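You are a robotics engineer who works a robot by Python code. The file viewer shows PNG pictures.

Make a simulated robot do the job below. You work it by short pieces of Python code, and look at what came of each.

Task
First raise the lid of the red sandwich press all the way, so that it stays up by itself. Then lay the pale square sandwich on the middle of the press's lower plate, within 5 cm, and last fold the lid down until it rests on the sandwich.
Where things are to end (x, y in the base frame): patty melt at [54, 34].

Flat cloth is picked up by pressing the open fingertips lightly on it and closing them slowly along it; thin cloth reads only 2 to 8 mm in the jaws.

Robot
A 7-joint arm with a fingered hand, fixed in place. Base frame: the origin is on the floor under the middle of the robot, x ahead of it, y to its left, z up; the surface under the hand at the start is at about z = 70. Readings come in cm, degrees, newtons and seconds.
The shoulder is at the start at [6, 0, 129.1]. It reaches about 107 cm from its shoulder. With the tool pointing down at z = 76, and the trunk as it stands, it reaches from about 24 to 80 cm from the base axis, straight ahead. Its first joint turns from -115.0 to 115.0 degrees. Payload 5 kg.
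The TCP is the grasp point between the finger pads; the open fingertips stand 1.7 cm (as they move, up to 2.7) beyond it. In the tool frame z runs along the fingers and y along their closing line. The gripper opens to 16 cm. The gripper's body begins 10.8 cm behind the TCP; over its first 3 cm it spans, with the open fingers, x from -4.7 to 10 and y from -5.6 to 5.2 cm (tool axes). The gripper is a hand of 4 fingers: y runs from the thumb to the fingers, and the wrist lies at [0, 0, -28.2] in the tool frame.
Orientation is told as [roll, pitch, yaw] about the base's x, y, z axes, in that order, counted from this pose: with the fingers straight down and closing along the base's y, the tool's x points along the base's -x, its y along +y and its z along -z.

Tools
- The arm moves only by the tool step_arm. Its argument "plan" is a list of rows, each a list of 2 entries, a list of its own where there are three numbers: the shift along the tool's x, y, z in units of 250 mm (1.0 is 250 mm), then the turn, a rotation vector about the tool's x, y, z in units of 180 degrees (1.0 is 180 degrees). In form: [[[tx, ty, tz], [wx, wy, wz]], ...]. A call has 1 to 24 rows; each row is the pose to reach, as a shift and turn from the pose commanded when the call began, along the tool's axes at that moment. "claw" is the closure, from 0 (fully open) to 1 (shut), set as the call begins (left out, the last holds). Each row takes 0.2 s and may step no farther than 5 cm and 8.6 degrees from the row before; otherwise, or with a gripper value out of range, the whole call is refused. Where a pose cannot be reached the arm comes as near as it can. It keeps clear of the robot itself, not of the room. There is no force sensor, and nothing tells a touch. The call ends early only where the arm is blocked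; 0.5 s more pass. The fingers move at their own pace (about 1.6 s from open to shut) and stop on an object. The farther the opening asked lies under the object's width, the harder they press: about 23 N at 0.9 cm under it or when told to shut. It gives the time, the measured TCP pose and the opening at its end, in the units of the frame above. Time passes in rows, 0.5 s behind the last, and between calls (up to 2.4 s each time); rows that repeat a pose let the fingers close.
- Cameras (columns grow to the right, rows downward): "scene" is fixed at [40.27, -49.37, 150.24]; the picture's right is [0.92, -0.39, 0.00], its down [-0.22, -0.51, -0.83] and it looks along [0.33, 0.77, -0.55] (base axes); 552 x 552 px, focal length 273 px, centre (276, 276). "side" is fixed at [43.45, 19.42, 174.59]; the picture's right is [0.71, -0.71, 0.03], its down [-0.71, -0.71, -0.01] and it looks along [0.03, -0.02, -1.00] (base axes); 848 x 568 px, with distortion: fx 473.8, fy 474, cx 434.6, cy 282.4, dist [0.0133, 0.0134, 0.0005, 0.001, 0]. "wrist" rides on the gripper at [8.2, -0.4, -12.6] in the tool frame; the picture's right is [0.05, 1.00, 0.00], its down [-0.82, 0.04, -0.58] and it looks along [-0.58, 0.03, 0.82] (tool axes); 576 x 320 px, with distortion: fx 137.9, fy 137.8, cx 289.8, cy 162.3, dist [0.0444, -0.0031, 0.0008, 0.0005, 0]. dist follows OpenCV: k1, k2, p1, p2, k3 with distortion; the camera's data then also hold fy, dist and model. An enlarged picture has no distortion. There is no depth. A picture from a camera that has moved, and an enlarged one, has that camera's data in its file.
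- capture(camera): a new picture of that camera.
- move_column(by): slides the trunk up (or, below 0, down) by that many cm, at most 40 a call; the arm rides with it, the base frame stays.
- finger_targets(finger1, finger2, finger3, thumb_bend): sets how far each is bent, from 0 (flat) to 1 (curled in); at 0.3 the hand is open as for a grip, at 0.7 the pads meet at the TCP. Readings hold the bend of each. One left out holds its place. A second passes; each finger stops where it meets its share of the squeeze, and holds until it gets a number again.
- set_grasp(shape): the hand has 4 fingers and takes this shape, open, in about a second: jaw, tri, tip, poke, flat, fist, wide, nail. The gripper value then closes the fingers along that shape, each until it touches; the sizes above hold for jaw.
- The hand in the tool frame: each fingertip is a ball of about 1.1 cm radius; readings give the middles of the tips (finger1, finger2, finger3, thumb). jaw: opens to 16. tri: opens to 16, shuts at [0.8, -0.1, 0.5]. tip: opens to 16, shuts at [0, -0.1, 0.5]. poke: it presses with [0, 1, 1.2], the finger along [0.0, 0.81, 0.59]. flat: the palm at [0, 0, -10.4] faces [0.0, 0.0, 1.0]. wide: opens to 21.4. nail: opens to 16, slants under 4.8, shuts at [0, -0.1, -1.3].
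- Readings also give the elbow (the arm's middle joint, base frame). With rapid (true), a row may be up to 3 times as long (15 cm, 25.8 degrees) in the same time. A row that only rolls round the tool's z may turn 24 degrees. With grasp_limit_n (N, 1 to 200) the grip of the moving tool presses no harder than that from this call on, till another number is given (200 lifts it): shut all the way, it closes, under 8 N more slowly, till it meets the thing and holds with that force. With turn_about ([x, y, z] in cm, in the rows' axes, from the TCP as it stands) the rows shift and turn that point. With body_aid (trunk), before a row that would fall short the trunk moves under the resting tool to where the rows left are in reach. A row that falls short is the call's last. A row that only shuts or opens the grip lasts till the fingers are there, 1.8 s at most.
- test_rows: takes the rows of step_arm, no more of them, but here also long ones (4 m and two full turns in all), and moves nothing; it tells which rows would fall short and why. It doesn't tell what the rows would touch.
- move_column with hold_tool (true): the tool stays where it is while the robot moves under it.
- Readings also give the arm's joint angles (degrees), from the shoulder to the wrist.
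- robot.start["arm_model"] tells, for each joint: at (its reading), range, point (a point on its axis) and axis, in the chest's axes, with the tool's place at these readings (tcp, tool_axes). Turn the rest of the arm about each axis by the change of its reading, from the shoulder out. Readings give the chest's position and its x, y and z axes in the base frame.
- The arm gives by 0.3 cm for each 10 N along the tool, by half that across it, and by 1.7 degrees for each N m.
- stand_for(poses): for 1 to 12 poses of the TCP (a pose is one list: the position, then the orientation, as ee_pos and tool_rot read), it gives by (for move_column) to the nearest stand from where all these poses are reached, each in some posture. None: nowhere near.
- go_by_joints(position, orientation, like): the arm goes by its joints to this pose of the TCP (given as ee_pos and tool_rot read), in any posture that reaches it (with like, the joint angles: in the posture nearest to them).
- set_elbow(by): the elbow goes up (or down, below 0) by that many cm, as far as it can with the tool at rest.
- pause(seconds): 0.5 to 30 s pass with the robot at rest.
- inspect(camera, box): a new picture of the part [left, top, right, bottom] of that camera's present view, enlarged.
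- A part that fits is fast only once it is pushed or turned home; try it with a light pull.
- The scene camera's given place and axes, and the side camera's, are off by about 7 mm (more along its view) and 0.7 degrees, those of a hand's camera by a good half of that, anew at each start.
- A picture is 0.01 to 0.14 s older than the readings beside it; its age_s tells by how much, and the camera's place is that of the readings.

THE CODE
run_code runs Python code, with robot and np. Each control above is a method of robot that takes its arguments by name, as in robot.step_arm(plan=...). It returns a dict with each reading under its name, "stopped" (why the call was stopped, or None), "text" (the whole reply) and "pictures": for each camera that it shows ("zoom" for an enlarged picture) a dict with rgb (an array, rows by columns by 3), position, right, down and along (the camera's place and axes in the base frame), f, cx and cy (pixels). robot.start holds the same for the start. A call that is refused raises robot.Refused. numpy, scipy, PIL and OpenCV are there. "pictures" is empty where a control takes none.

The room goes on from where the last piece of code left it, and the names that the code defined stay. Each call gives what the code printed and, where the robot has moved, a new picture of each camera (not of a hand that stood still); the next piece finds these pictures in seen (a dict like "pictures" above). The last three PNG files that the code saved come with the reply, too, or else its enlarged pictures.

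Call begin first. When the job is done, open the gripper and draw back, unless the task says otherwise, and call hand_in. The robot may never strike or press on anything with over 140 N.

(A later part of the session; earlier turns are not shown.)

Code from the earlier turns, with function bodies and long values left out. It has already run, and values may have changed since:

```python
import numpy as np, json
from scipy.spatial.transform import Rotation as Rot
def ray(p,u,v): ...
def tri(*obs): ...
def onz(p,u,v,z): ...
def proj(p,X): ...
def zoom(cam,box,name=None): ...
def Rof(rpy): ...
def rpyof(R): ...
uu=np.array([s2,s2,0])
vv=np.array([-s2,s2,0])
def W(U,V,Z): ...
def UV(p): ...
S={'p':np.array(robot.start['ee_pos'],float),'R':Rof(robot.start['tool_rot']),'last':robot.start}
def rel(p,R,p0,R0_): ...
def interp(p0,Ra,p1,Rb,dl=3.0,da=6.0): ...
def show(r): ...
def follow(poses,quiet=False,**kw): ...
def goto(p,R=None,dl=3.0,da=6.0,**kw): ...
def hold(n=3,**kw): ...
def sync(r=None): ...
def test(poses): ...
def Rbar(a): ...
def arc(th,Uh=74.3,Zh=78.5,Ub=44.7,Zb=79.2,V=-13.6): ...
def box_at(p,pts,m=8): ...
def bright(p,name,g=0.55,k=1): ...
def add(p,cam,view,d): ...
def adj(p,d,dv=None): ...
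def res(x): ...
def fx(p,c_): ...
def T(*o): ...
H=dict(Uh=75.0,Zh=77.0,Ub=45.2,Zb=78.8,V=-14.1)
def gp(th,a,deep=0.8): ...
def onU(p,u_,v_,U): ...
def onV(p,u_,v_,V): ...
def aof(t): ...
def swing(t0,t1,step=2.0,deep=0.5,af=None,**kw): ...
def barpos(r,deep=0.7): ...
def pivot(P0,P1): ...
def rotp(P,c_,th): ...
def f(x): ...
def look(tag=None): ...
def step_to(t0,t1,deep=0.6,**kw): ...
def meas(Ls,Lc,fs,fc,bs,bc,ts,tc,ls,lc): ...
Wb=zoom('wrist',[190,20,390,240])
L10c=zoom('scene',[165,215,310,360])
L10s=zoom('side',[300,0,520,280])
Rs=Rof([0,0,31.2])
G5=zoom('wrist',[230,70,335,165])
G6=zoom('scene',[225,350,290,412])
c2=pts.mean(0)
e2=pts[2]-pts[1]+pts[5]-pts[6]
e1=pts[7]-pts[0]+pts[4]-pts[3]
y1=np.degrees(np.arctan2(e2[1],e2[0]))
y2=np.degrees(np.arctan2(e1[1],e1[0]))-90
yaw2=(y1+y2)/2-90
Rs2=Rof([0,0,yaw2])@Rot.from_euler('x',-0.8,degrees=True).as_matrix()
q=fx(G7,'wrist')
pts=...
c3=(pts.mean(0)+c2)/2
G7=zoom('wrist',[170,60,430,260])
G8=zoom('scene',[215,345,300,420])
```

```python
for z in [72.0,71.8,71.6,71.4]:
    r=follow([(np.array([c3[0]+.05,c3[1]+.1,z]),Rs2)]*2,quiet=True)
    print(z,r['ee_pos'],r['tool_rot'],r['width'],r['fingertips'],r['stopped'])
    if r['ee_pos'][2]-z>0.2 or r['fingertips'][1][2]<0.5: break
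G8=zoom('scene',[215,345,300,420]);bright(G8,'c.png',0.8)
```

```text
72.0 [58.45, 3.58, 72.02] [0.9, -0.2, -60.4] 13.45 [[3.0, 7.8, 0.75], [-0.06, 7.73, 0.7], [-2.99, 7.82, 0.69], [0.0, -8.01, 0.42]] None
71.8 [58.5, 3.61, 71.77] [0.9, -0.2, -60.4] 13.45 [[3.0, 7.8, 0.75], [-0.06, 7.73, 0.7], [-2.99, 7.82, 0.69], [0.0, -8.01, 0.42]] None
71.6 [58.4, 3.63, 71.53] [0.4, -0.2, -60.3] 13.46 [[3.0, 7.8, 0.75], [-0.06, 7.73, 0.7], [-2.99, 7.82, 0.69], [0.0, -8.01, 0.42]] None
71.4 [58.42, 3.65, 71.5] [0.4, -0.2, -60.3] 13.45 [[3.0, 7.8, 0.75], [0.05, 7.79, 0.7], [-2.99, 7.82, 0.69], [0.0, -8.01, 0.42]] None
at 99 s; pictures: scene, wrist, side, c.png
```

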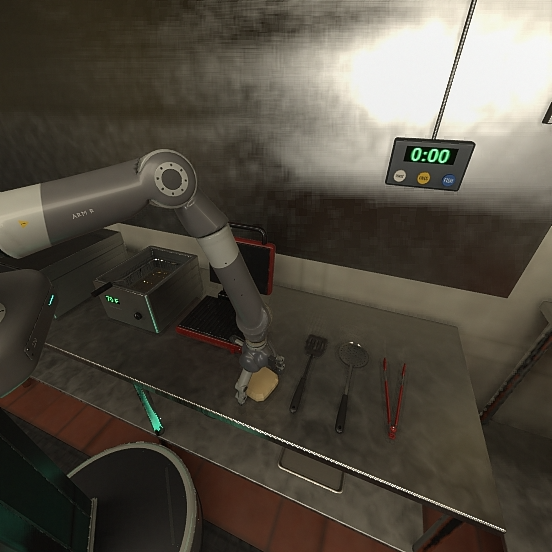

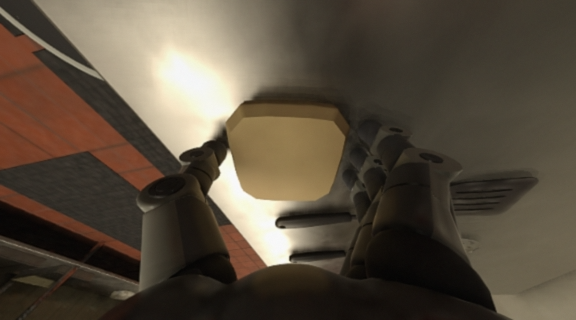

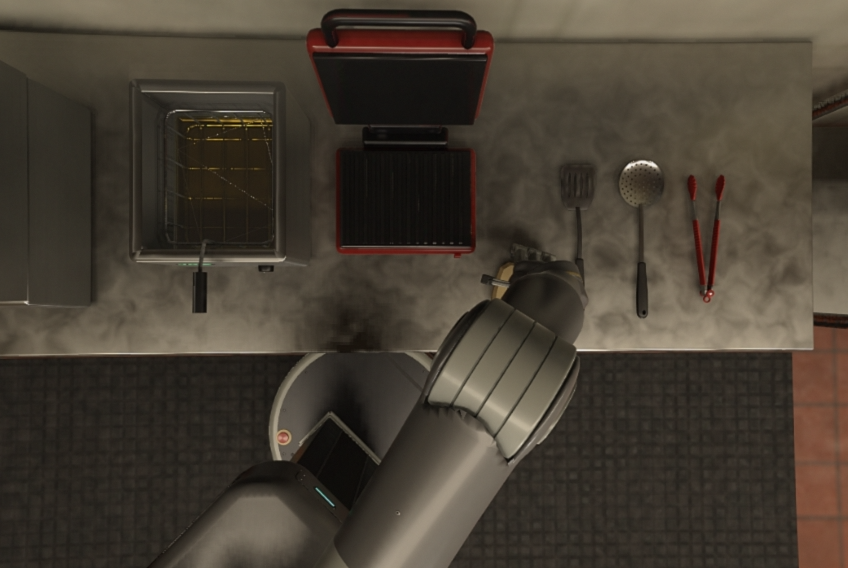

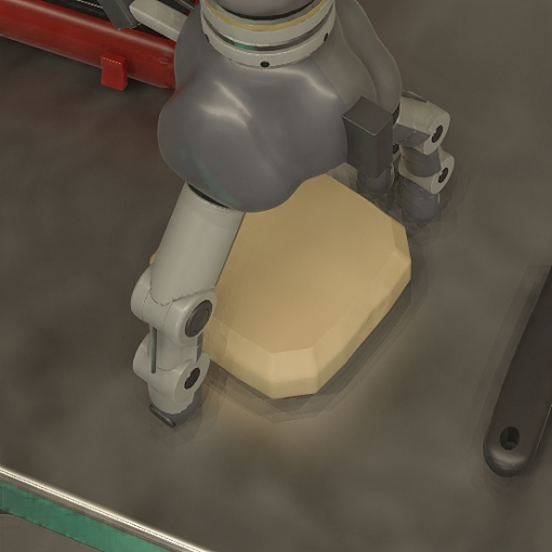

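```python
Pl=np.array([c3[0]+.05,c3[1]+.1,71.58])
r=follow([(Pl,Rs2)]*2)
for cl in [0.3,0.4,0.48]:
    r=hold(4,claw=cl,grasp_limit_n=10)
G7=zoom('wrist',[170,60,430,260]);bright(G7,'b.png',0.8)
G8=zoom('scene',[215,345,300,420]);bright(G8,'c.png',0.8)
```

```text
t 99.8 pos [58.43, 3.65, 71.5] UV [ 43.9  -38.74  71.5 ] rot [0.4, -0.2, -60.3] w 13.46 err(UVZ) [ 0.07 -0.02 -0.08] aerr [-0.4  0.2  0. ] stop None
   q [-15.6, 74.5, -14.2, 91.6, 39.6, 22.4, -67.0] elbow [43.03, 9.3, 135.81] chest z 129.22 bend [0.36, 0.36, 0.36, 0.37] tips [[3.0, 7.8, 0.75], [0.05, 7.79, 0.7], [-2.99, 7.82, 0.69], [0.0, -8.01, 0.42]]
t 101.3 pos [58.41, 3.58, 71.77] UV [ 43.83 -38.77  71.77] rot [0.3, -0.2, -60.5] w 11.52 err(UVZ) [ 0.   -0.05  0.19] aerr [-0.4  0.3 -0.2] stop None
   q [-15.8, 74.3, -14.3, 91.8, 39.5, 22.5, -66.8] elbow [43.13, 9.55, 135.87] chest z 129.23 bend [0.42, 0.42, 0.42, 0.41] tips [[2.95, 6.8, 0.73], [-0.03, 6.68, 0.73], [-2.97, 6.74, 0.65], [-0.03, -6.56, 0.43]]
t 102.6 pos [58.45, 3.67, 71.79] UV [ 43.93 -38.74  71.79] rot [0.7, -0.1, -60.3] w 9.47 err(UVZ) [ 0.1  -0.02  0.21] aerr [-0.1  0.   0. ] stop None
   q [-15.5, 74.3, -14.0, 91.9, 39.7, 22.1, -67.1] elbow [43.16, 9.3, 136.08] chest z 129.23 bend [0.46, 0.46, 0.46, 0.47] tips [[3.05, 5.81, 0.63], [0.04, 5.77, 0.61], [-3.01, 5.74, 0.57], [0.1, -5.73, 0.42]]
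t 103.9 pos [58.48, 3.68, 71.79] UV [ 43.95 -38.75  71.79] rot [0.8, -0.1, -60.3] w 8.25 err(UVZ) [ 0.12 -0.03  0.21] aerr [-0.1 -0.   0. ] stop None
   q [-15.4, 74.2, -13.9, 91.9, 39.8, 22.0, -67.1] elbow [43.09, 9.43, 136.17] chest z 129.23 bend [0.49, 0.49, 0.49, 0.5] tips [[3.05, 5.35, 0.62], [0.07, 5.33, 0.63], [-3.0, 5.29, 0.55], [-0.01, -5.32, 0.35]]
at 104 s; pictures: scene, wrist, side, b.png, c.png
```

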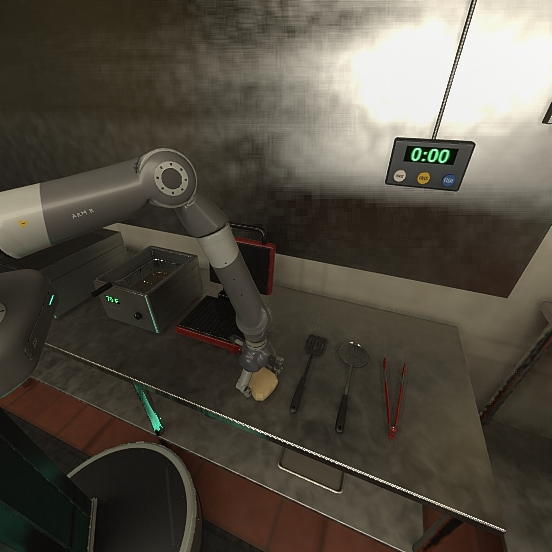

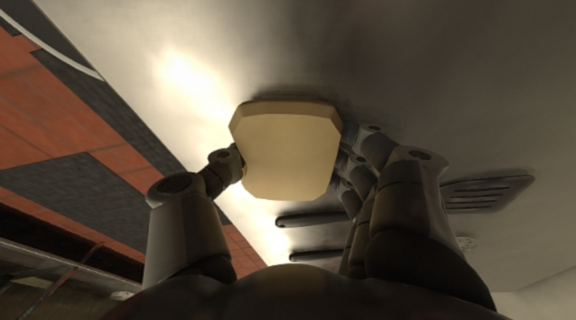

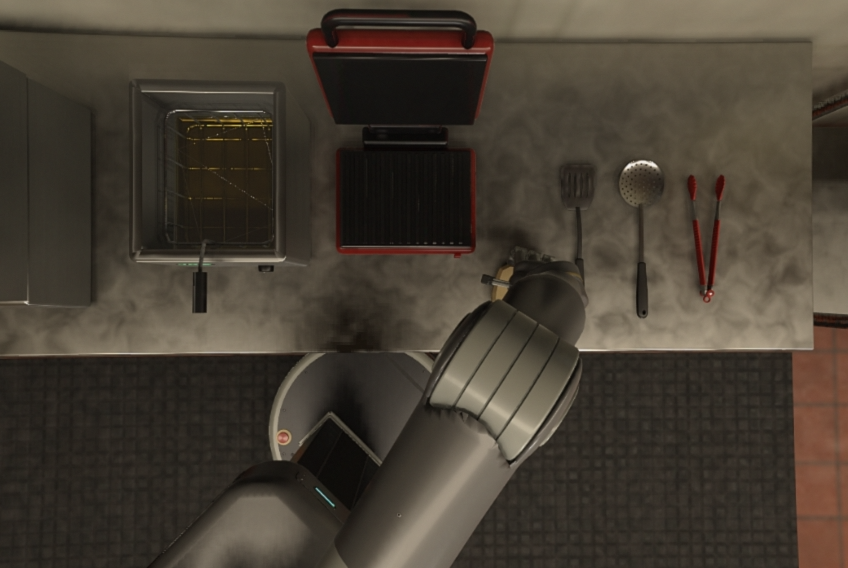

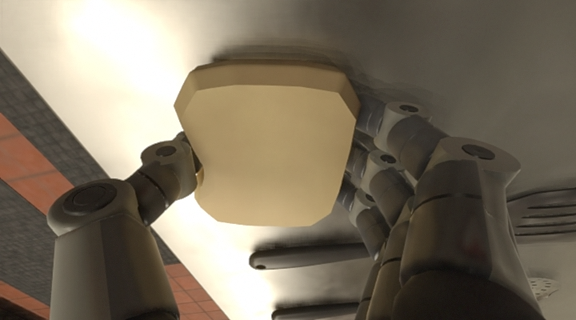

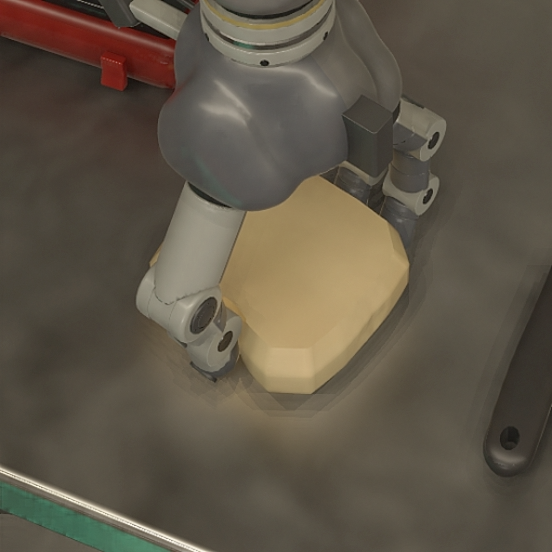

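```python
r=goto(Pl+[0,0,2.2],Rs2,dl=0.6)
G9=zoom('wrist',[170,60,430,260]);bright(G9,'a.png',0.8)
r=robot.pause(seconds=1.5);show(r)
G10=zoom('wrist',[170,60,430,260]);bright(G10,'b.png',0.8)
G8=zoom('scene',[215,345,300,420]);bright(G8,'c.png',0.8)
```

```text
t 107.8 pos [58.57, 3.45, 73.62] UV [ 43.85 -38.98  73.62] rot [0.8, -0.2, -60.4] w 8.44 err(UVZ) [ 0.02 -0.26 -0.16] aerr [-0.2 -0.1 -0.1] stop None
   q [-15.4, 71.4, -14.1, 94.3, 39.1, 22.2, -67.2] elbow [43.09, 9.19, 137.62] chest z 129.24 bend [0.49, 0.49, 0.49, 0.49] tips [[3.05, 5.35, 0.62], [0.07, 5.33, 0.63], [-3.03, 5.33, 0.73], [0.06, -5.56, 0.43]]
t 109.5 pos [58.57, 3.45, 73.6] UV [ 43.85 -38.98  73.6 ] rot [0.7, -0.2, -60.4] w 8.46 err(UVZ) [ 0.02 -0.26 -0.18] aerr [-0.2 -0.  -0.1] stop None
   q [-15.4, 71.5, -14.1, 94.2, 39.1, 22.2, -67.2] elbow [42.74, 9.09, 138.25] chest z 129.24 bend [0.49, 0.49, 0.49, 0.49] tips [[3.05, 5.35, 0.62], [0.07, 5.33, 0.63], [-3.03, 5.33, 0.73], [0.06, -5.56, 0.43]]
at 110 s; pictures: scene, wrist, side, a.png, b.png, c.png
```

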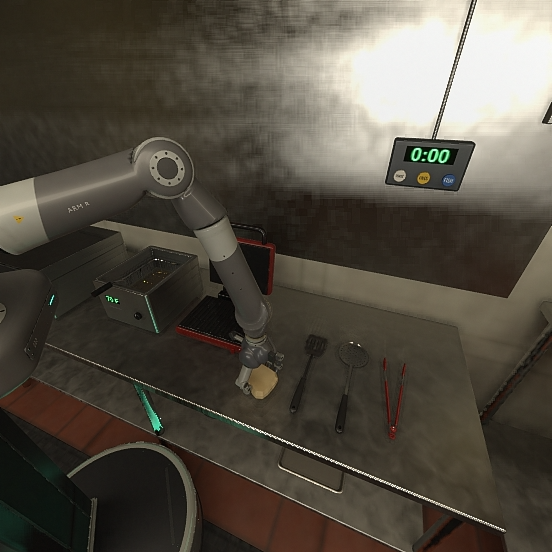

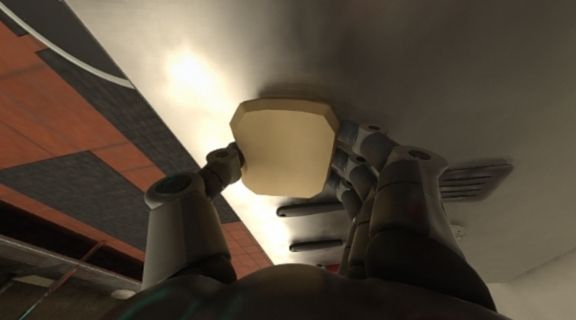

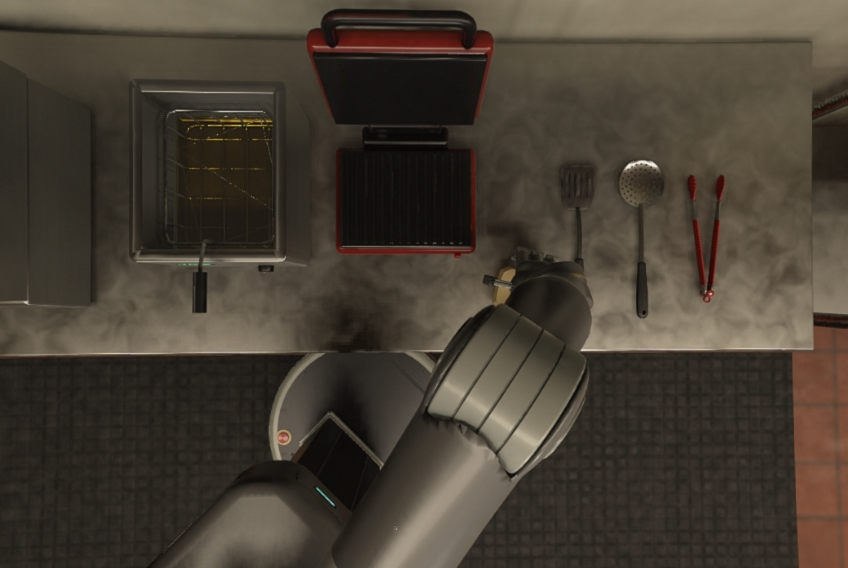

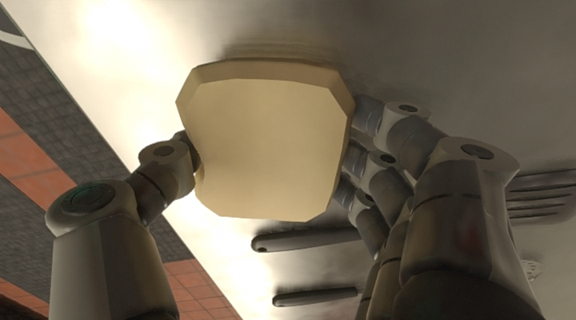

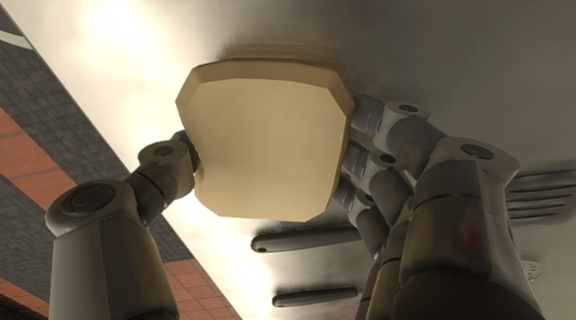

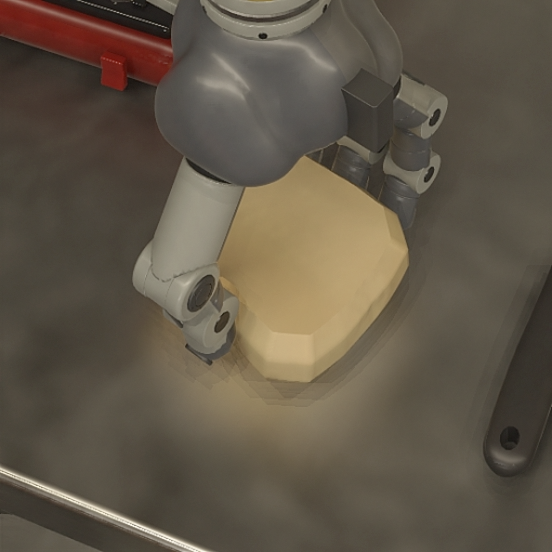

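```python
r=goto(Pl+[0,0,3.2],Rs2,dl=0.35)
G11=zoom('wrist',[170,60,430,260]);bright(G11,'b.png',0.8)
G12=zoom('scene',[215,345,300,420]);bright(G12,'c.png',0.8)
```

```text
t 111.2 pos [58.4, 3.63, 74.76] UV [ 43.86 -38.73  74.76] rot [0.8, -0.3, -60.4] w 8.46 err(UVZ) [ 0.03 -0.01 -0.02] aerr [-0.3 -0.1 -0.1] stop None
   q [-16.0, 69.8, -14.7, 95.5, 39.0, 22.9, -67.3] elbow [42.69, 9.48, 138.69] chest z 128.83 bend [0.49, 0.49, 0.49, 0.49] tips [[3.05, 5.35, 0.62], [0.07, 5.33, 0.63], [-3.03, 5.33, 0.73], [0.06, -5.56, 0.43]]
at 111 s; pictures: scene, wrist, side, b.png, c.png
```

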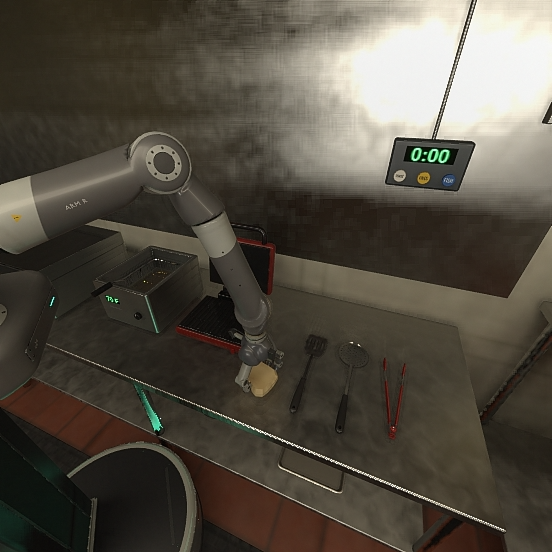

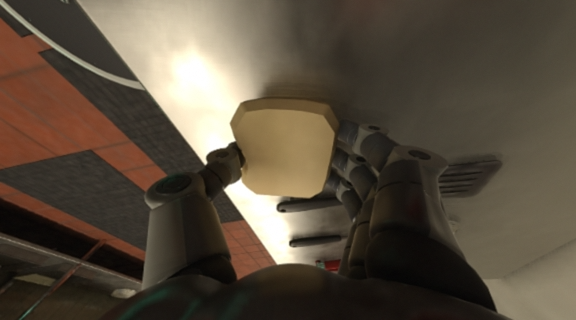

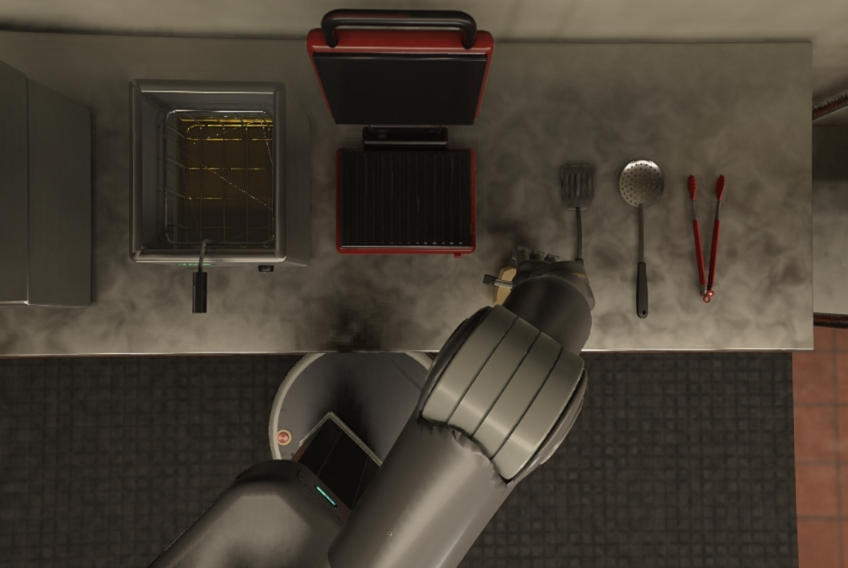

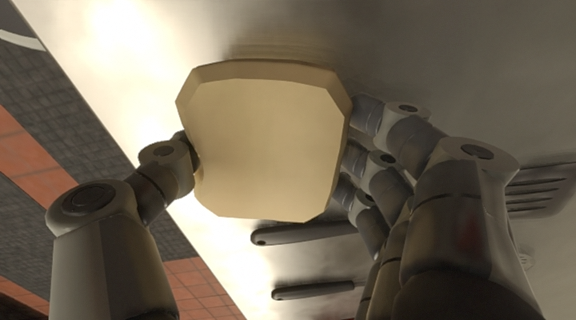

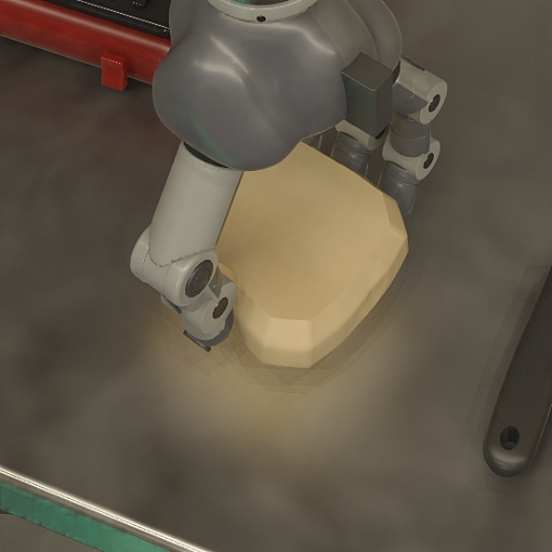

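```python
def smooth(p1,R1=None,n=16,**kw):
    R1=S['R'] if R1 is None else R1;p0,Ra=S['p'].copy(),S['R'].copy()
    rv=Rot.from_matrix(Ra.T@R1).as_rotvec();ps=[]
    for k in range(1,n+1):
        s_=0.5-0.5*np.cos(np.pi*k/n);ps.append((p0+(np.array(p1,float)-p0)*s_,Ra@Rot.from_rotvec(rv*s_).as_matrix()))
    return follow(ps,**kw)
r=smooth([Pl[0],Pl[1],80.8],n=16)
G13=zoom('wrist',[170,60,430,260]);bright(G13,'b.png',0.8)
G14=zoom('scene',[215,335,300,410]);bright(G14,'c.png',0.8)
```

```text
t 115.4 pos [58.37, 3.57, 80.83] UV [ 43.8  -38.75  80.83] rot [0.7, -0.2, -60.4] w 8.46 err(UVZ) [-0.03 -0.03  0.03] aerr [-0.2 -0.  -0.1] stop None
   q [-18.4, 62.1, -17.6, 100.9, 36.4, 26.8, -67.0] elbow [40.31, 10.12, 143.73] chest z 129.11 bend [0.49, 0.49, 0.49, 0.49] tips [[3.05, 5.35, 0.62], [0.07, 5.33, 0.63], [-3.03, 5.33, 0.73], [0.06, -5.56, 0.43]]
at 116 s; pictures: scene, wrist, side, b.png, c.png
```

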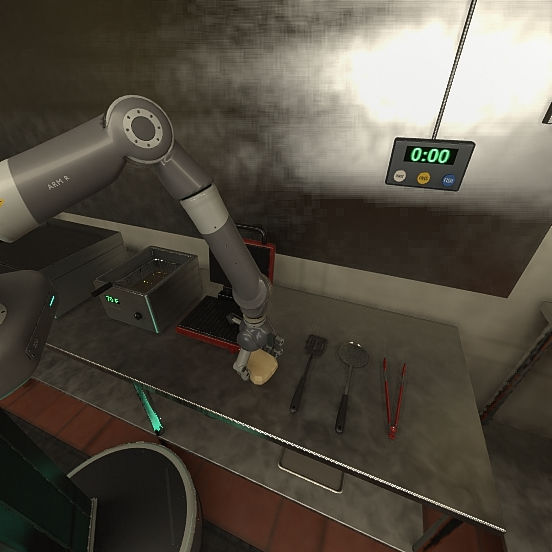

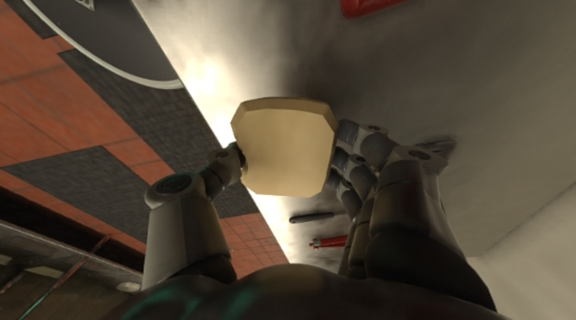

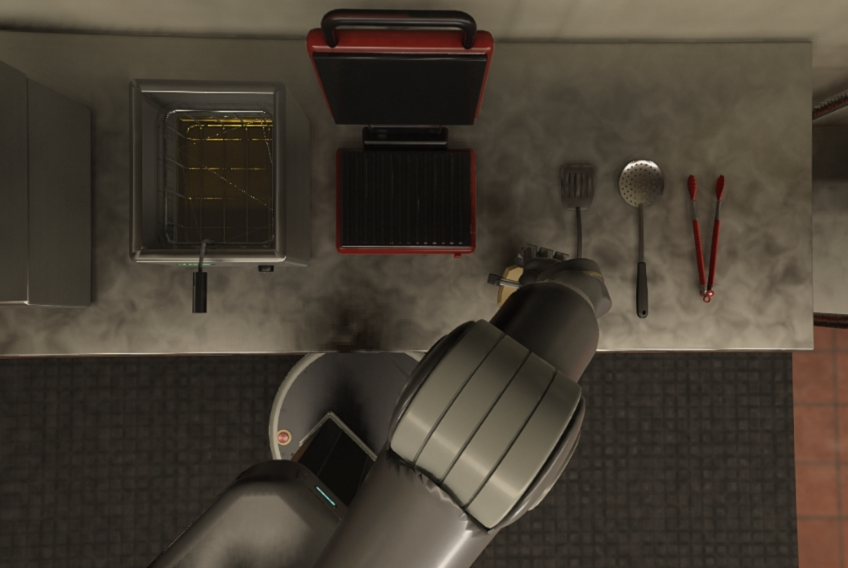

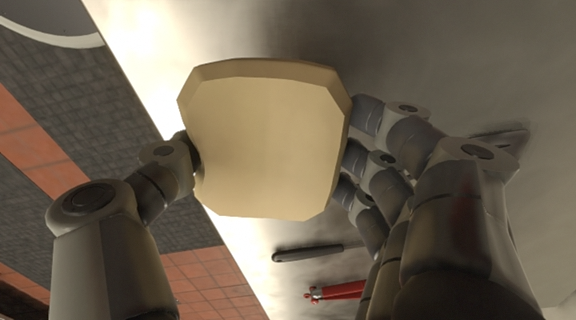

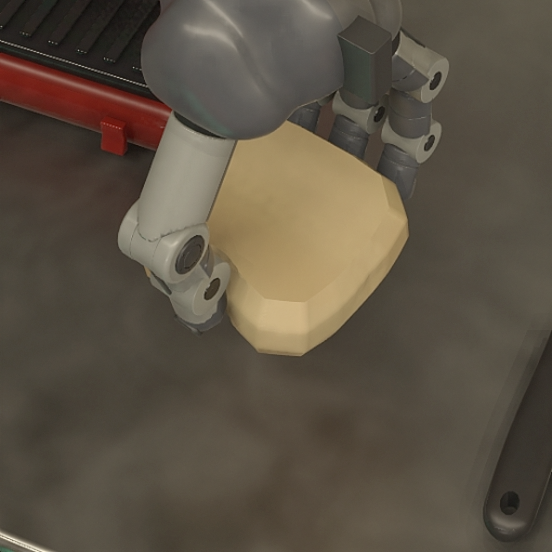

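```python
Rp=Rof([0,0,-45])@Rot.from_euler('x',-0.8,degrees=True).as_matrix()
r=smooth(W(63.2,-14.15,80.8),Rp,n=20)
r=smooth(W(63.2,-14.15,78.8),Rp,n=5)
G15=zoom('wrist',[130,20,450,260]);bright(G15,'b.png',0.8)
G16=zoom('scene',[170,270,275,365]);bright(G16,'c.png',0.7)
```

```text
t 122.5 pos [54.82, 34.73, 80.65] UV [ 63.32 -14.21  80.65] rot [1.0, -0.1, -45.3] w 8.46 err(UVZ) [ 0.12 -0.06 -0.15] aerr [ 0.1 -0.2 -0.3] stop None
   q [-51.6, 68.8, -22.9, 85.3, 31.2, 38.8, -47.5] elbow [30.2, 28.35, 139.76] chest z 129.12 bend [0.49, 0.49, 0.49, 0.49] tips [[3.05, 5.35, 0.62], [0.07, 5.33, 0.63], [-3.03, 5.33, 0.73], [0.06, -5.56, 0.43]]
t 123.8 pos [54.81, 34.67, 78.67] UV [ 63.27 -14.24  78.67] rot [1.0, -0.1, -45.3] w 8.46 err(UVZ) [ 0.07 -0.09 -0.13] aerr [ 0.1 -0.2 -0.3] stop None
   q [-50.9, 71.2, -22.0, 83.7, 31.7, 37.6, -47.2] elbow [30.84, 28.36, 138.37] chest z 129.12 bend [0.49, 0.49, 0.49, 0.49] tips [[3.05, 5.35, 0.62], [0.07, 5.33, 0.63], [-3.03, 5.33, 0.73], [0.06, -5.56, 0.43]]
at 124 s; pictures: scene, wrist, side, b.png, c.png
```

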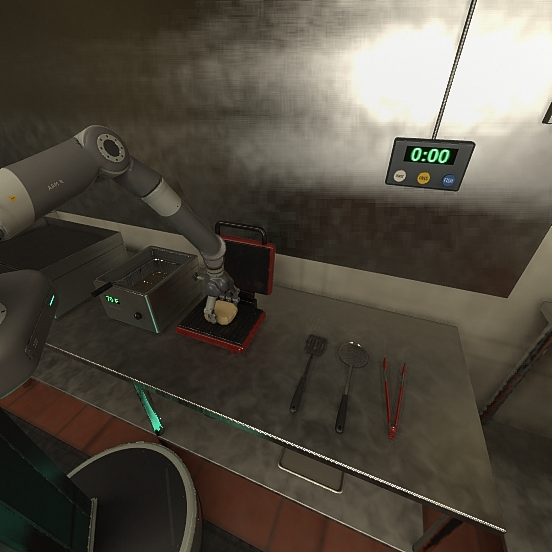

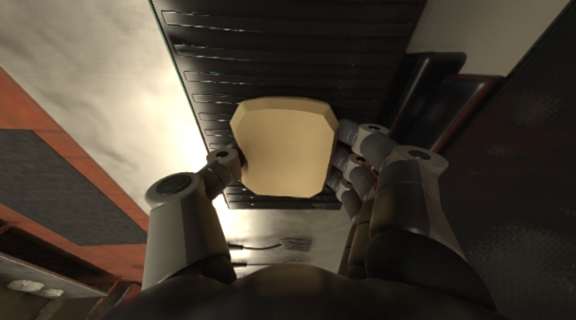

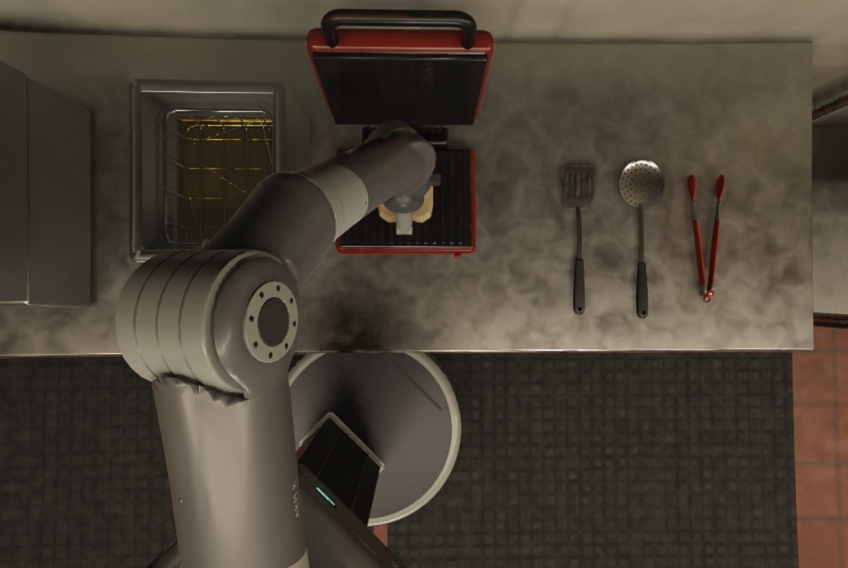

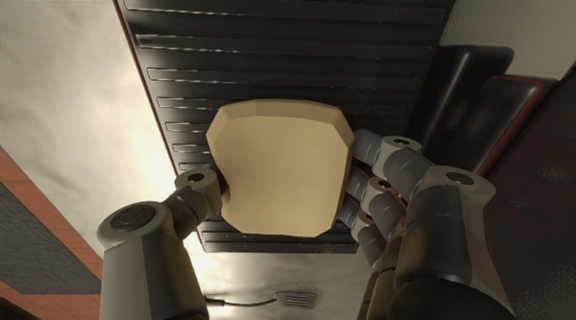

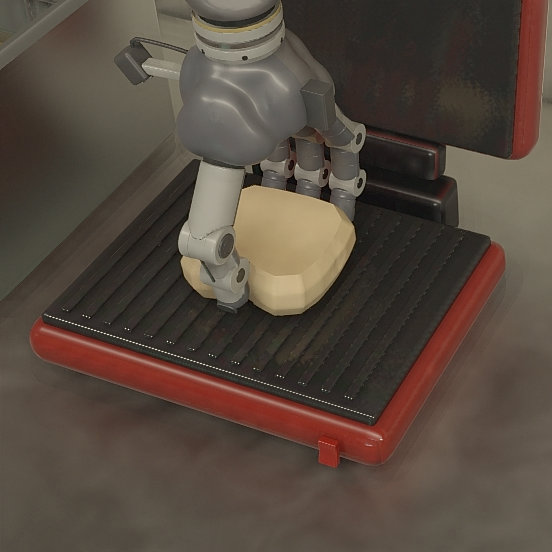

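```python
r=smooth(W(63.2,-14.15,78.1),Rp,n=3)
r=hold(3,claw=0.36,quiet=True)
r=hold(4,claw=0.18)
G17=zoom('wrist',[130,20,450,260]);bright(G17,'a.png',0.8)
r=goto(W(62.5,-14.15,90),Rp,dl=1.5)
G18=zoom('wrist',[170,0,410,200]);bright(G18,'b.png',0.8)
G19=zoom('scene',[170,270,275,365]);bright(G19,'c.png',0.7)
```

```text
t 125.7 pos [54.76, 34.6, 78.11] UV [ 63.19 -14.26  78.11] rot [1.0, -0.1, -45.3] w 8.46 err(UVZ) [-0.01 -0.11  0.01] aerr [ 0.1 -0.2 -0.3] stop None
   q [-50.7, 71.9, -21.7, 83.1, 31.9, 37.3, -47.1] elbow [31.21, 28.59, 137.56] chest z 129.12 bend [0.49, 0.49, 0.49, 0.49] tips [[3.05, 5.35, 0.62], [0.07, 5.33, 0.63], [-3.03, 5.33, 0.73], [0.06, -5.56, 0.43]]
t 129.2 pos [54.76, 34.62, 78.1] UV [ 63.2  -14.24  78.1 ] rot [1.1, -0.1, -45.3] w 13.12 err(UVZ) [ 0.   -0.09  0.  ] aerr [ 0.1 -0.3 -0.3] stop None
   q [-50.7, 71.9, -21.7, 83.1, 31.9, 37.3, -47.1] elbow [31.21, 28.59, 137.56] chest z 129.12 bend [0.37, 0.38, 0.37, 0.37] tips [[3.02, 7.65, 0.72], [-0.05, 7.41, 0.68], [-3.0, 7.51, 0.71], [0.02, -7.89, 0.47]]
t 131.2 pos [54.26, 34.35, 89.98] UV [ 62.66 -14.08  89.98] rot [1.1, -0.1, -45.3] w 13.12 err(UVZ) [ 0.16  0.07 -0.02] aerr [ 0.1 -0.3 -0.3] stop None
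   q [-54.7, 57.7, -26.6, 92.5, 26.5, 44.2, -47.5] elbow [27.37, 27.16, 146.69] chest z 129.15 bend [0.37, 0.38, 0.37, 0.37] tips [[3.02, 7.65, 0.72], [-0.05, 7.41, 0.68], [-3.06, 7.63, 0.7], [0.02, -7.89, 0.47]]
at 131 s; pictures: scene, wrist, side, a.png, b.png, c.png
```

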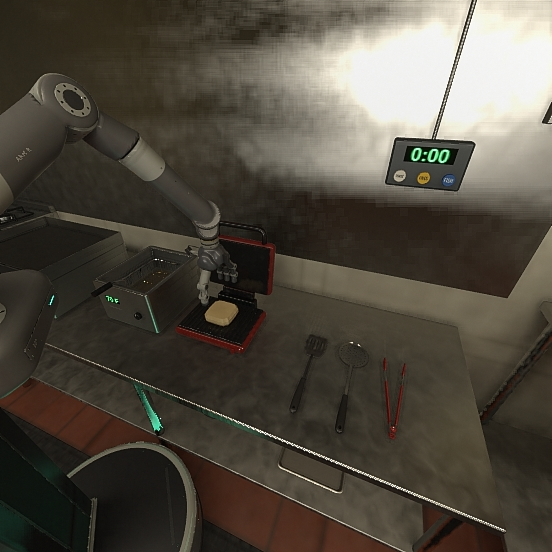

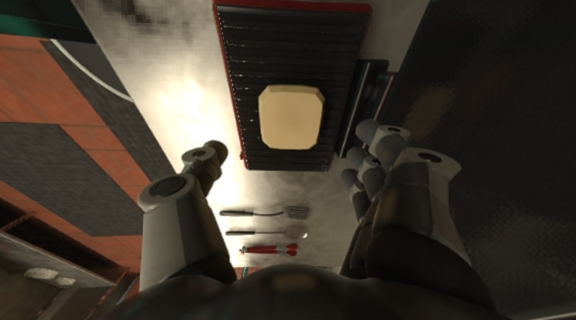

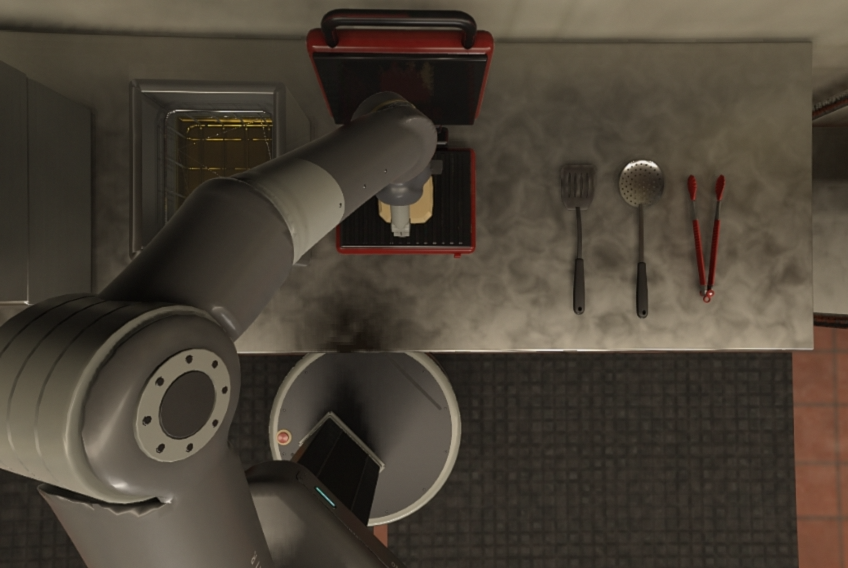

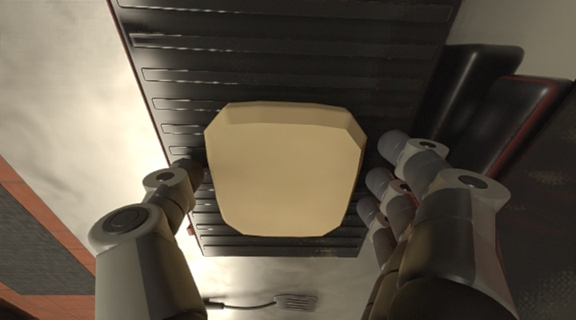

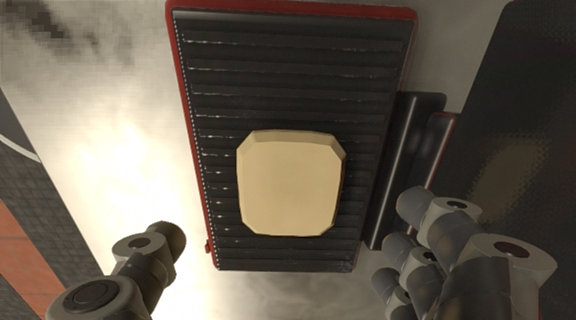

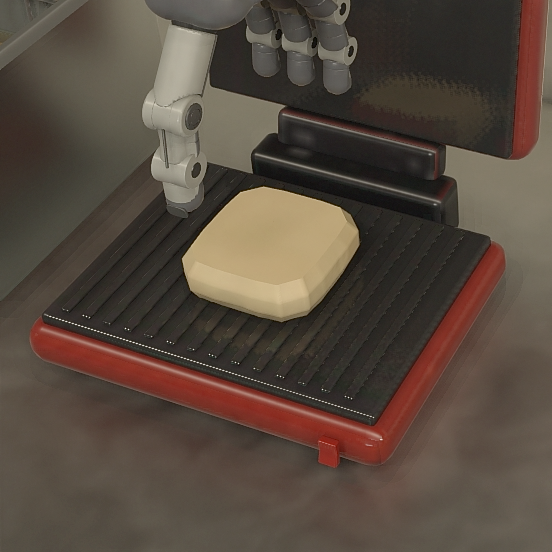

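```python
for pw,ps in [((253,143),(196,263)),((334,148),(253,187)),((320,235),(351,224)),((255,234),(274,284))]:
    print(T((G18,'wrist',*pw),(G19,'scene',*ps)))
q=fx(G18,'wrist');pts=np.array([onz(q,u_,v_,79.5) for u_,v_ in [(253,143),(240,159),(243,222),(255,234),(320,235),(334,221),(342,164),(331,148)]]);print('sandwich',pts.mean(0),UV(pts.mean(0)))
def tri2(*o):
    A_=np.zeros((2,2));B_=np.zeros(2)
    for p,c_,u_,v_ in o:
        o_,d=ray(fx(p,c_),u_,v_);o_=np.array([o_@uu,o_[2]]);d=np.array([d@uu,d[2]]);d/=np.linalg.norm(d)
        M=np.eye(2)-np.outer(d,d);A_+=M;B_+=M@o_
    return np.linalg.solve(A_,B_).round(2)
print(tri2((L10s,'side',402,36),(L10c,'scene',290,44),(Wb,'wrist',287,140)),tri2((L10c,'scene',290,44),(Wb,'wrist',287,140)),tri2((L10s,'side',402,36),(L10c,'scene',290,44)))
H.update(Uh=75.9,Ub=46.3)
for t in (100,101,102,103): print(t,UV(arc(t,**H)))
r=goto(W(62,-14.1,104),Rbar(6),claw=0.68,grasp_limit_n=18)
r=goto(W(68,-14.1,114),Rbar(17))
```

```text
(array([59.4 , -9.84, 78.43]), [0.07, 0.07])
(array([67.11, -9.92, 79.76]), [0.34, 0.34])
(array([ 66.78, -19.04,  79.36]), [0.01, 0.01])
(array([ 58.77, -18.02,  80.24]), [0.83, 0.83])
sandwich [54.67625 34.4775  79.5    ] [ 63.04 -14.28  79.5 ]
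[ 82.7 107.1] [ 82.61 107.11] [ 82.89 106.97]
100 [ 82.47 -14.1  106.1 ]
101 [ 82.97 -14.1  105.98]
102 [ 83.47 -14.1  105.85]
103 [ 83.97 -14.1  105.72]
t 132.6 pos [54.02, 33.84, 104.21] UV [ 62.13 -14.27 104.21] rot [6.3, 0.0, -45.0] w 6.59 err(UVZ) [ 0.13 -0.17  0.21] aerr [ 0.2 -0.2  0. ] stop None
   q [-59.0, 40.2, -32.0, 100.8, 20.1, 48.6, -47.7] elbow [21.88, 22.29, 156.63] chest z 129.11 bend [0.55, 0.56, 0.56, 0.52] tips [[3.07, 3.97, 0.63], [0.0, 3.84, 0.67], [-2.94, 3.76, 0.64], [0.0, -5.01, 0.51]]
t 134.0 pos [58.29, 37.85, 113.8] UV [ 67.98 -14.45 113.8 ] rot [16.9, -0.2, -45.0] w 5.1 err(UVZ) [-0.02 -0.35 -0.2 ] aerr [-0.2 -0.1 -0. ] stop None
   q [-60.3, 33.7, -34.2, 96.7, 20.3, 48.6, -46.8] elbow [19.74, 19.73, 159.49] chest z 129.16 bend [0.57, 0.57, 0.57, 0.57] tips [[3.05, 3.61, 0.58], [-0.07, 3.61, 0.63], [-3.04, 3.61, 0.59], [-0.01, -3.79, 0.38]]
at 134 s; pictures: scene, wrist, side
```

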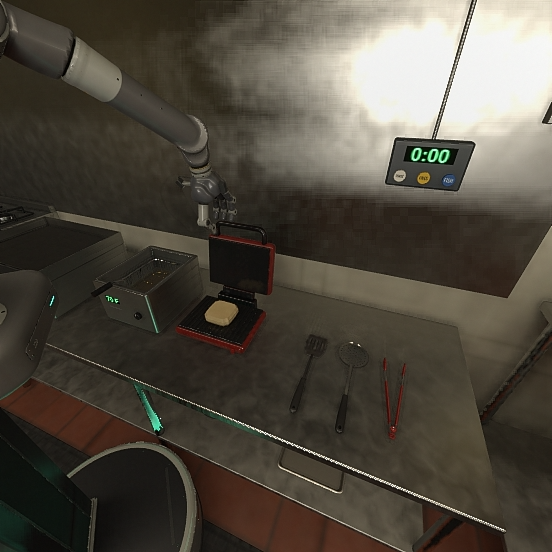

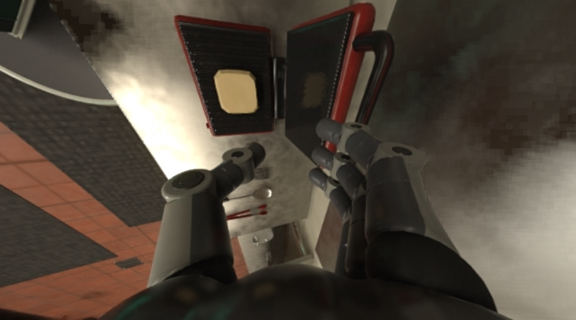

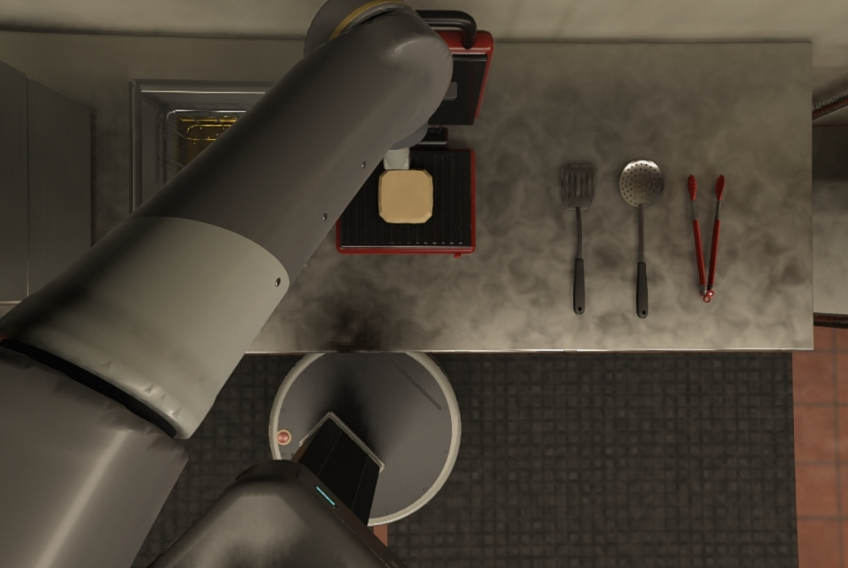

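```python
H.update(Uh=76.0,Zh=77.55,Ub=46.3,Zb=78.62)
for t in (100,101,102): print(t,UV(arc(t,**H)))
TH=101.2
p,R=gp(TH,aof(TH),-6)
r=goto(p,R,dl=2.5)
r=hold(1)
K1=zoom('wrist',[190,20,390,240]);bright(K1,'a.png',0.8)
q=fx(K1,'wrist');print([proj(q,arc(TH,**H)+k*vv).round() for k in (-8,0,8)])
p,R=gp(TH,aof(TH),0.7)
r=goto(p,R,dl=1.0)
r=hold(1)
K2=zoom('wrist',[190,80,390,240]);bright(K2,'b.png',0.8)
K3=zoom('scene',[195,195,295,285]);bright(K3,'c.png',0.7)
```

```text
100 [ 82.21 -14.1  106.61]
101 [ 82.72 -14.1  106.5 ]
102 [ 83.22 -14.1  106.38]
t 135.7 pos [67.26, 47.23, 112.34] UV [ 80.96 -14.16 112.34] rot [19.0, 0.0, -45.2] w 5.09 err(UVZ) [ 0.09 -0.06  0.19] aerr [-0.   0.  -0.2] stop None
   q [-53.9, 50.8, -31.0, 68.4, 19.2, 58.4, -42.7] elbow [26.78, 24.76, 150.81] chest z 129.16 bend [0.57, 0.57, 0.57, 0.57] tips [[3.05, 3.61, 0.58], [-0.07, 3.61, 0.63], [-3.04, 3.61, 0.59], [-0.01, -3.79, 0.38]]
t 135.9 pos [67.23, 47.27, 112.33] UV [ 80.96 -14.11 112.33] rot [19.2, 0.0, -45.1] w 5.09 err(UVZ) [ 0.1  -0.01  0.18] aerr [ 0.1 -0.1 -0.1] stop None
   q [-53.9, 50.7, -30.9, 68.6, 19.4, 58.1, -42.7] elbow [26.59, 24.61, 150.84] chest z 129.16 bend [0.57, 0.57, 0.57, 0.57] tips [[3.05, 3.61, 0.58], [-0.07, 3.61, 0.63], [-3.04, 3.61, 0.59], [-0.01, -3.79, 0.38]]
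[array([283., 226.]), array([286., 163.]), array([290.,  62.])]
t 137.7 pos [68.77, 48.68, 105.83] UV [ 83.05 -14.21 105.83] rot [19.2, 0.0, -45.1] w 5.09 err(UVZ) [ 0.   -0.11  0.02] aerr [ 0.1 -0.1 -0.1] stop None
   q [-52.3, 58.4, -29.9, 63.7, 23.2, 55.0, -42.4] elbow [28.9, 26.44, 146.04] chest z 128.96 bend [0.57, 0.57, 0.57, 0.57] tips [[3.05, 3.61, 0.58], [-0.07, 3.61, 0.63], [-3.04, 3.61, 0.59], [-0.01, -3.79, 0.38]]
t 137.9 pos [68.79, 48.65, 105.9] UV [ 83.04 -14.24 105.9 ] rot [19.3, 0.0, -45.1] w 5.09 err(UVZ) [-0.   -0.14  0.09] aerr [ 0.2 -0.2 -0.1] stop None
   q [-52.3, 58.3, -29.9, 63.9, 23.3, 54.8, -42.4] elbow [28.9, 26.44, 146.04] chest z 128.96 bend [0.57, 0.57, 0.57, 0.57] tips [[3.05, 3.61, 0.58], [-0.07, 3.61, 0.63], [-3.04, 3.61, 0.59], [-0.01, -3.79, 0.38]]
at 138 s; pictures: scene, wrist, side, a.png, b.png, c.png
```

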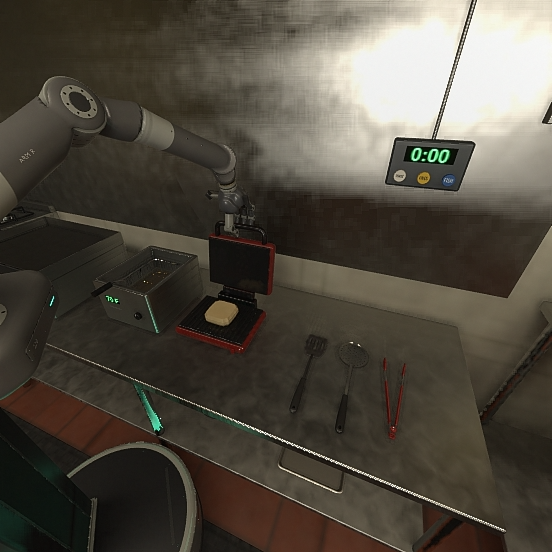

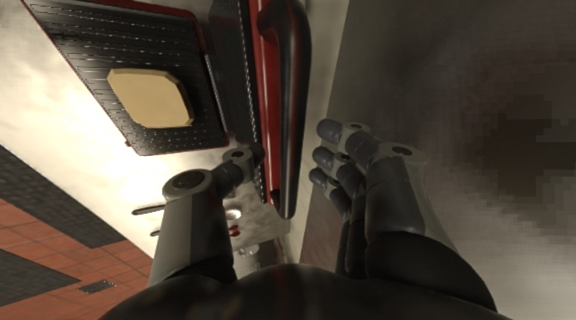

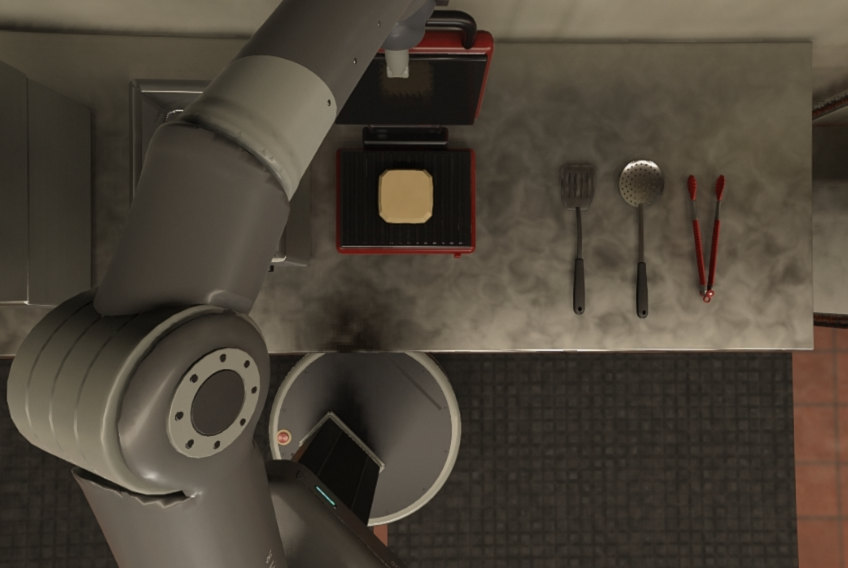

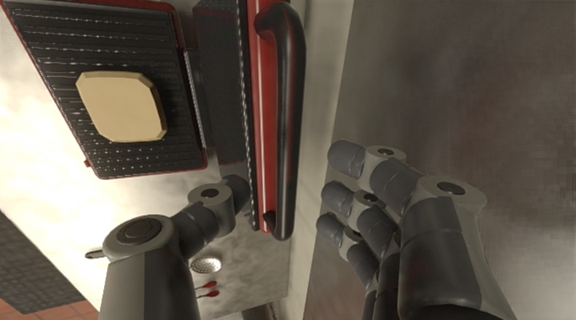

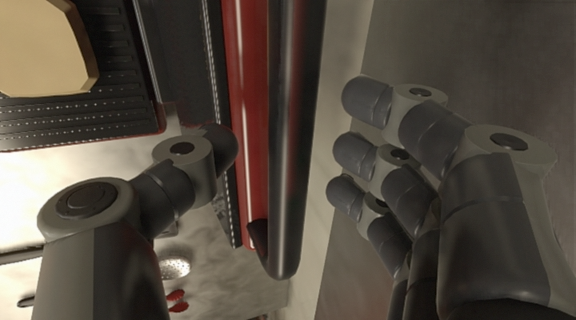

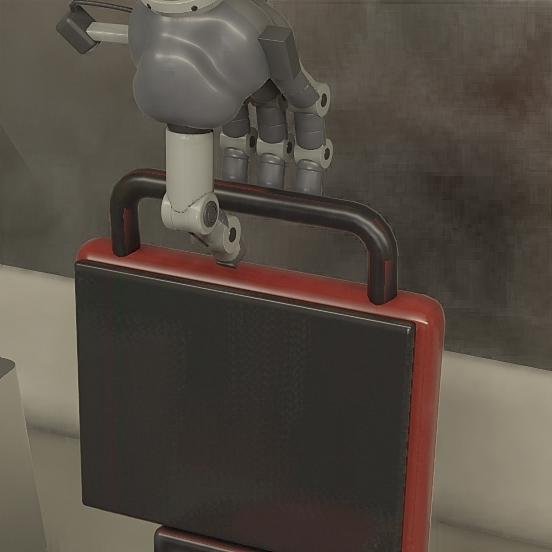

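```python
p,R=gp(TH,aof(TH),0.9)
r=goto(p,R,quiet=True)
r=hold(6,claw=1.0,grasp_limit_n=18)
r=swing(TH,65,step=1.6,deep=0.9)
K4=look()
```

```text
t 141.4 pos [68.82, 48.77, 105.32] UV [ 83.15 -14.18 105.32] rot [19.2, 0.0, -45.1] w 0.68 err(UVZ) [ 0.04 -0.08 -0.31] aerr [ 0.1 -0.1 -0.1] stop None
   q [-52.1, 58.8, -29.6, 63.8, 23.5, 54.4, -42.4] elbow [28.85, 26.4, 146.17] chest z 128.96 bend [0.7, 0.69, 0.69, 0.69] tips [[2.96, 1.15, 0.52], [0.04, 1.28, 0.45], [-3.06, 1.21, 0.57], [0.0, -1.25, 0.31]]
t 146.5 pos [56.03, 36.28, 104.3] UV [ 65.27 -13.97 104.3 ] rot [35.5, -0.3, -44.7] w 0.51 err(UVZ) [0.33 0.13 0.11] aerr [-0.2 -0.2  0.3] stop None
   q [-2.3, 37.1, 35.4, 120.5, 55.7, -13.4, -71.2] elbow [32.04, 3.24, 158.15] chest z 129.16 bend [0.71, 0.7, 0.7, 0.69] tips [[3.02, 0.69, 0.51], [-0.05, 1.19, 0.4], [-3.06, 1.21, 0.57], [0.0, -1.43, 0.43]]
at 146 s; pictures: scene, wrist, side, b.png, c.png, a.png
```

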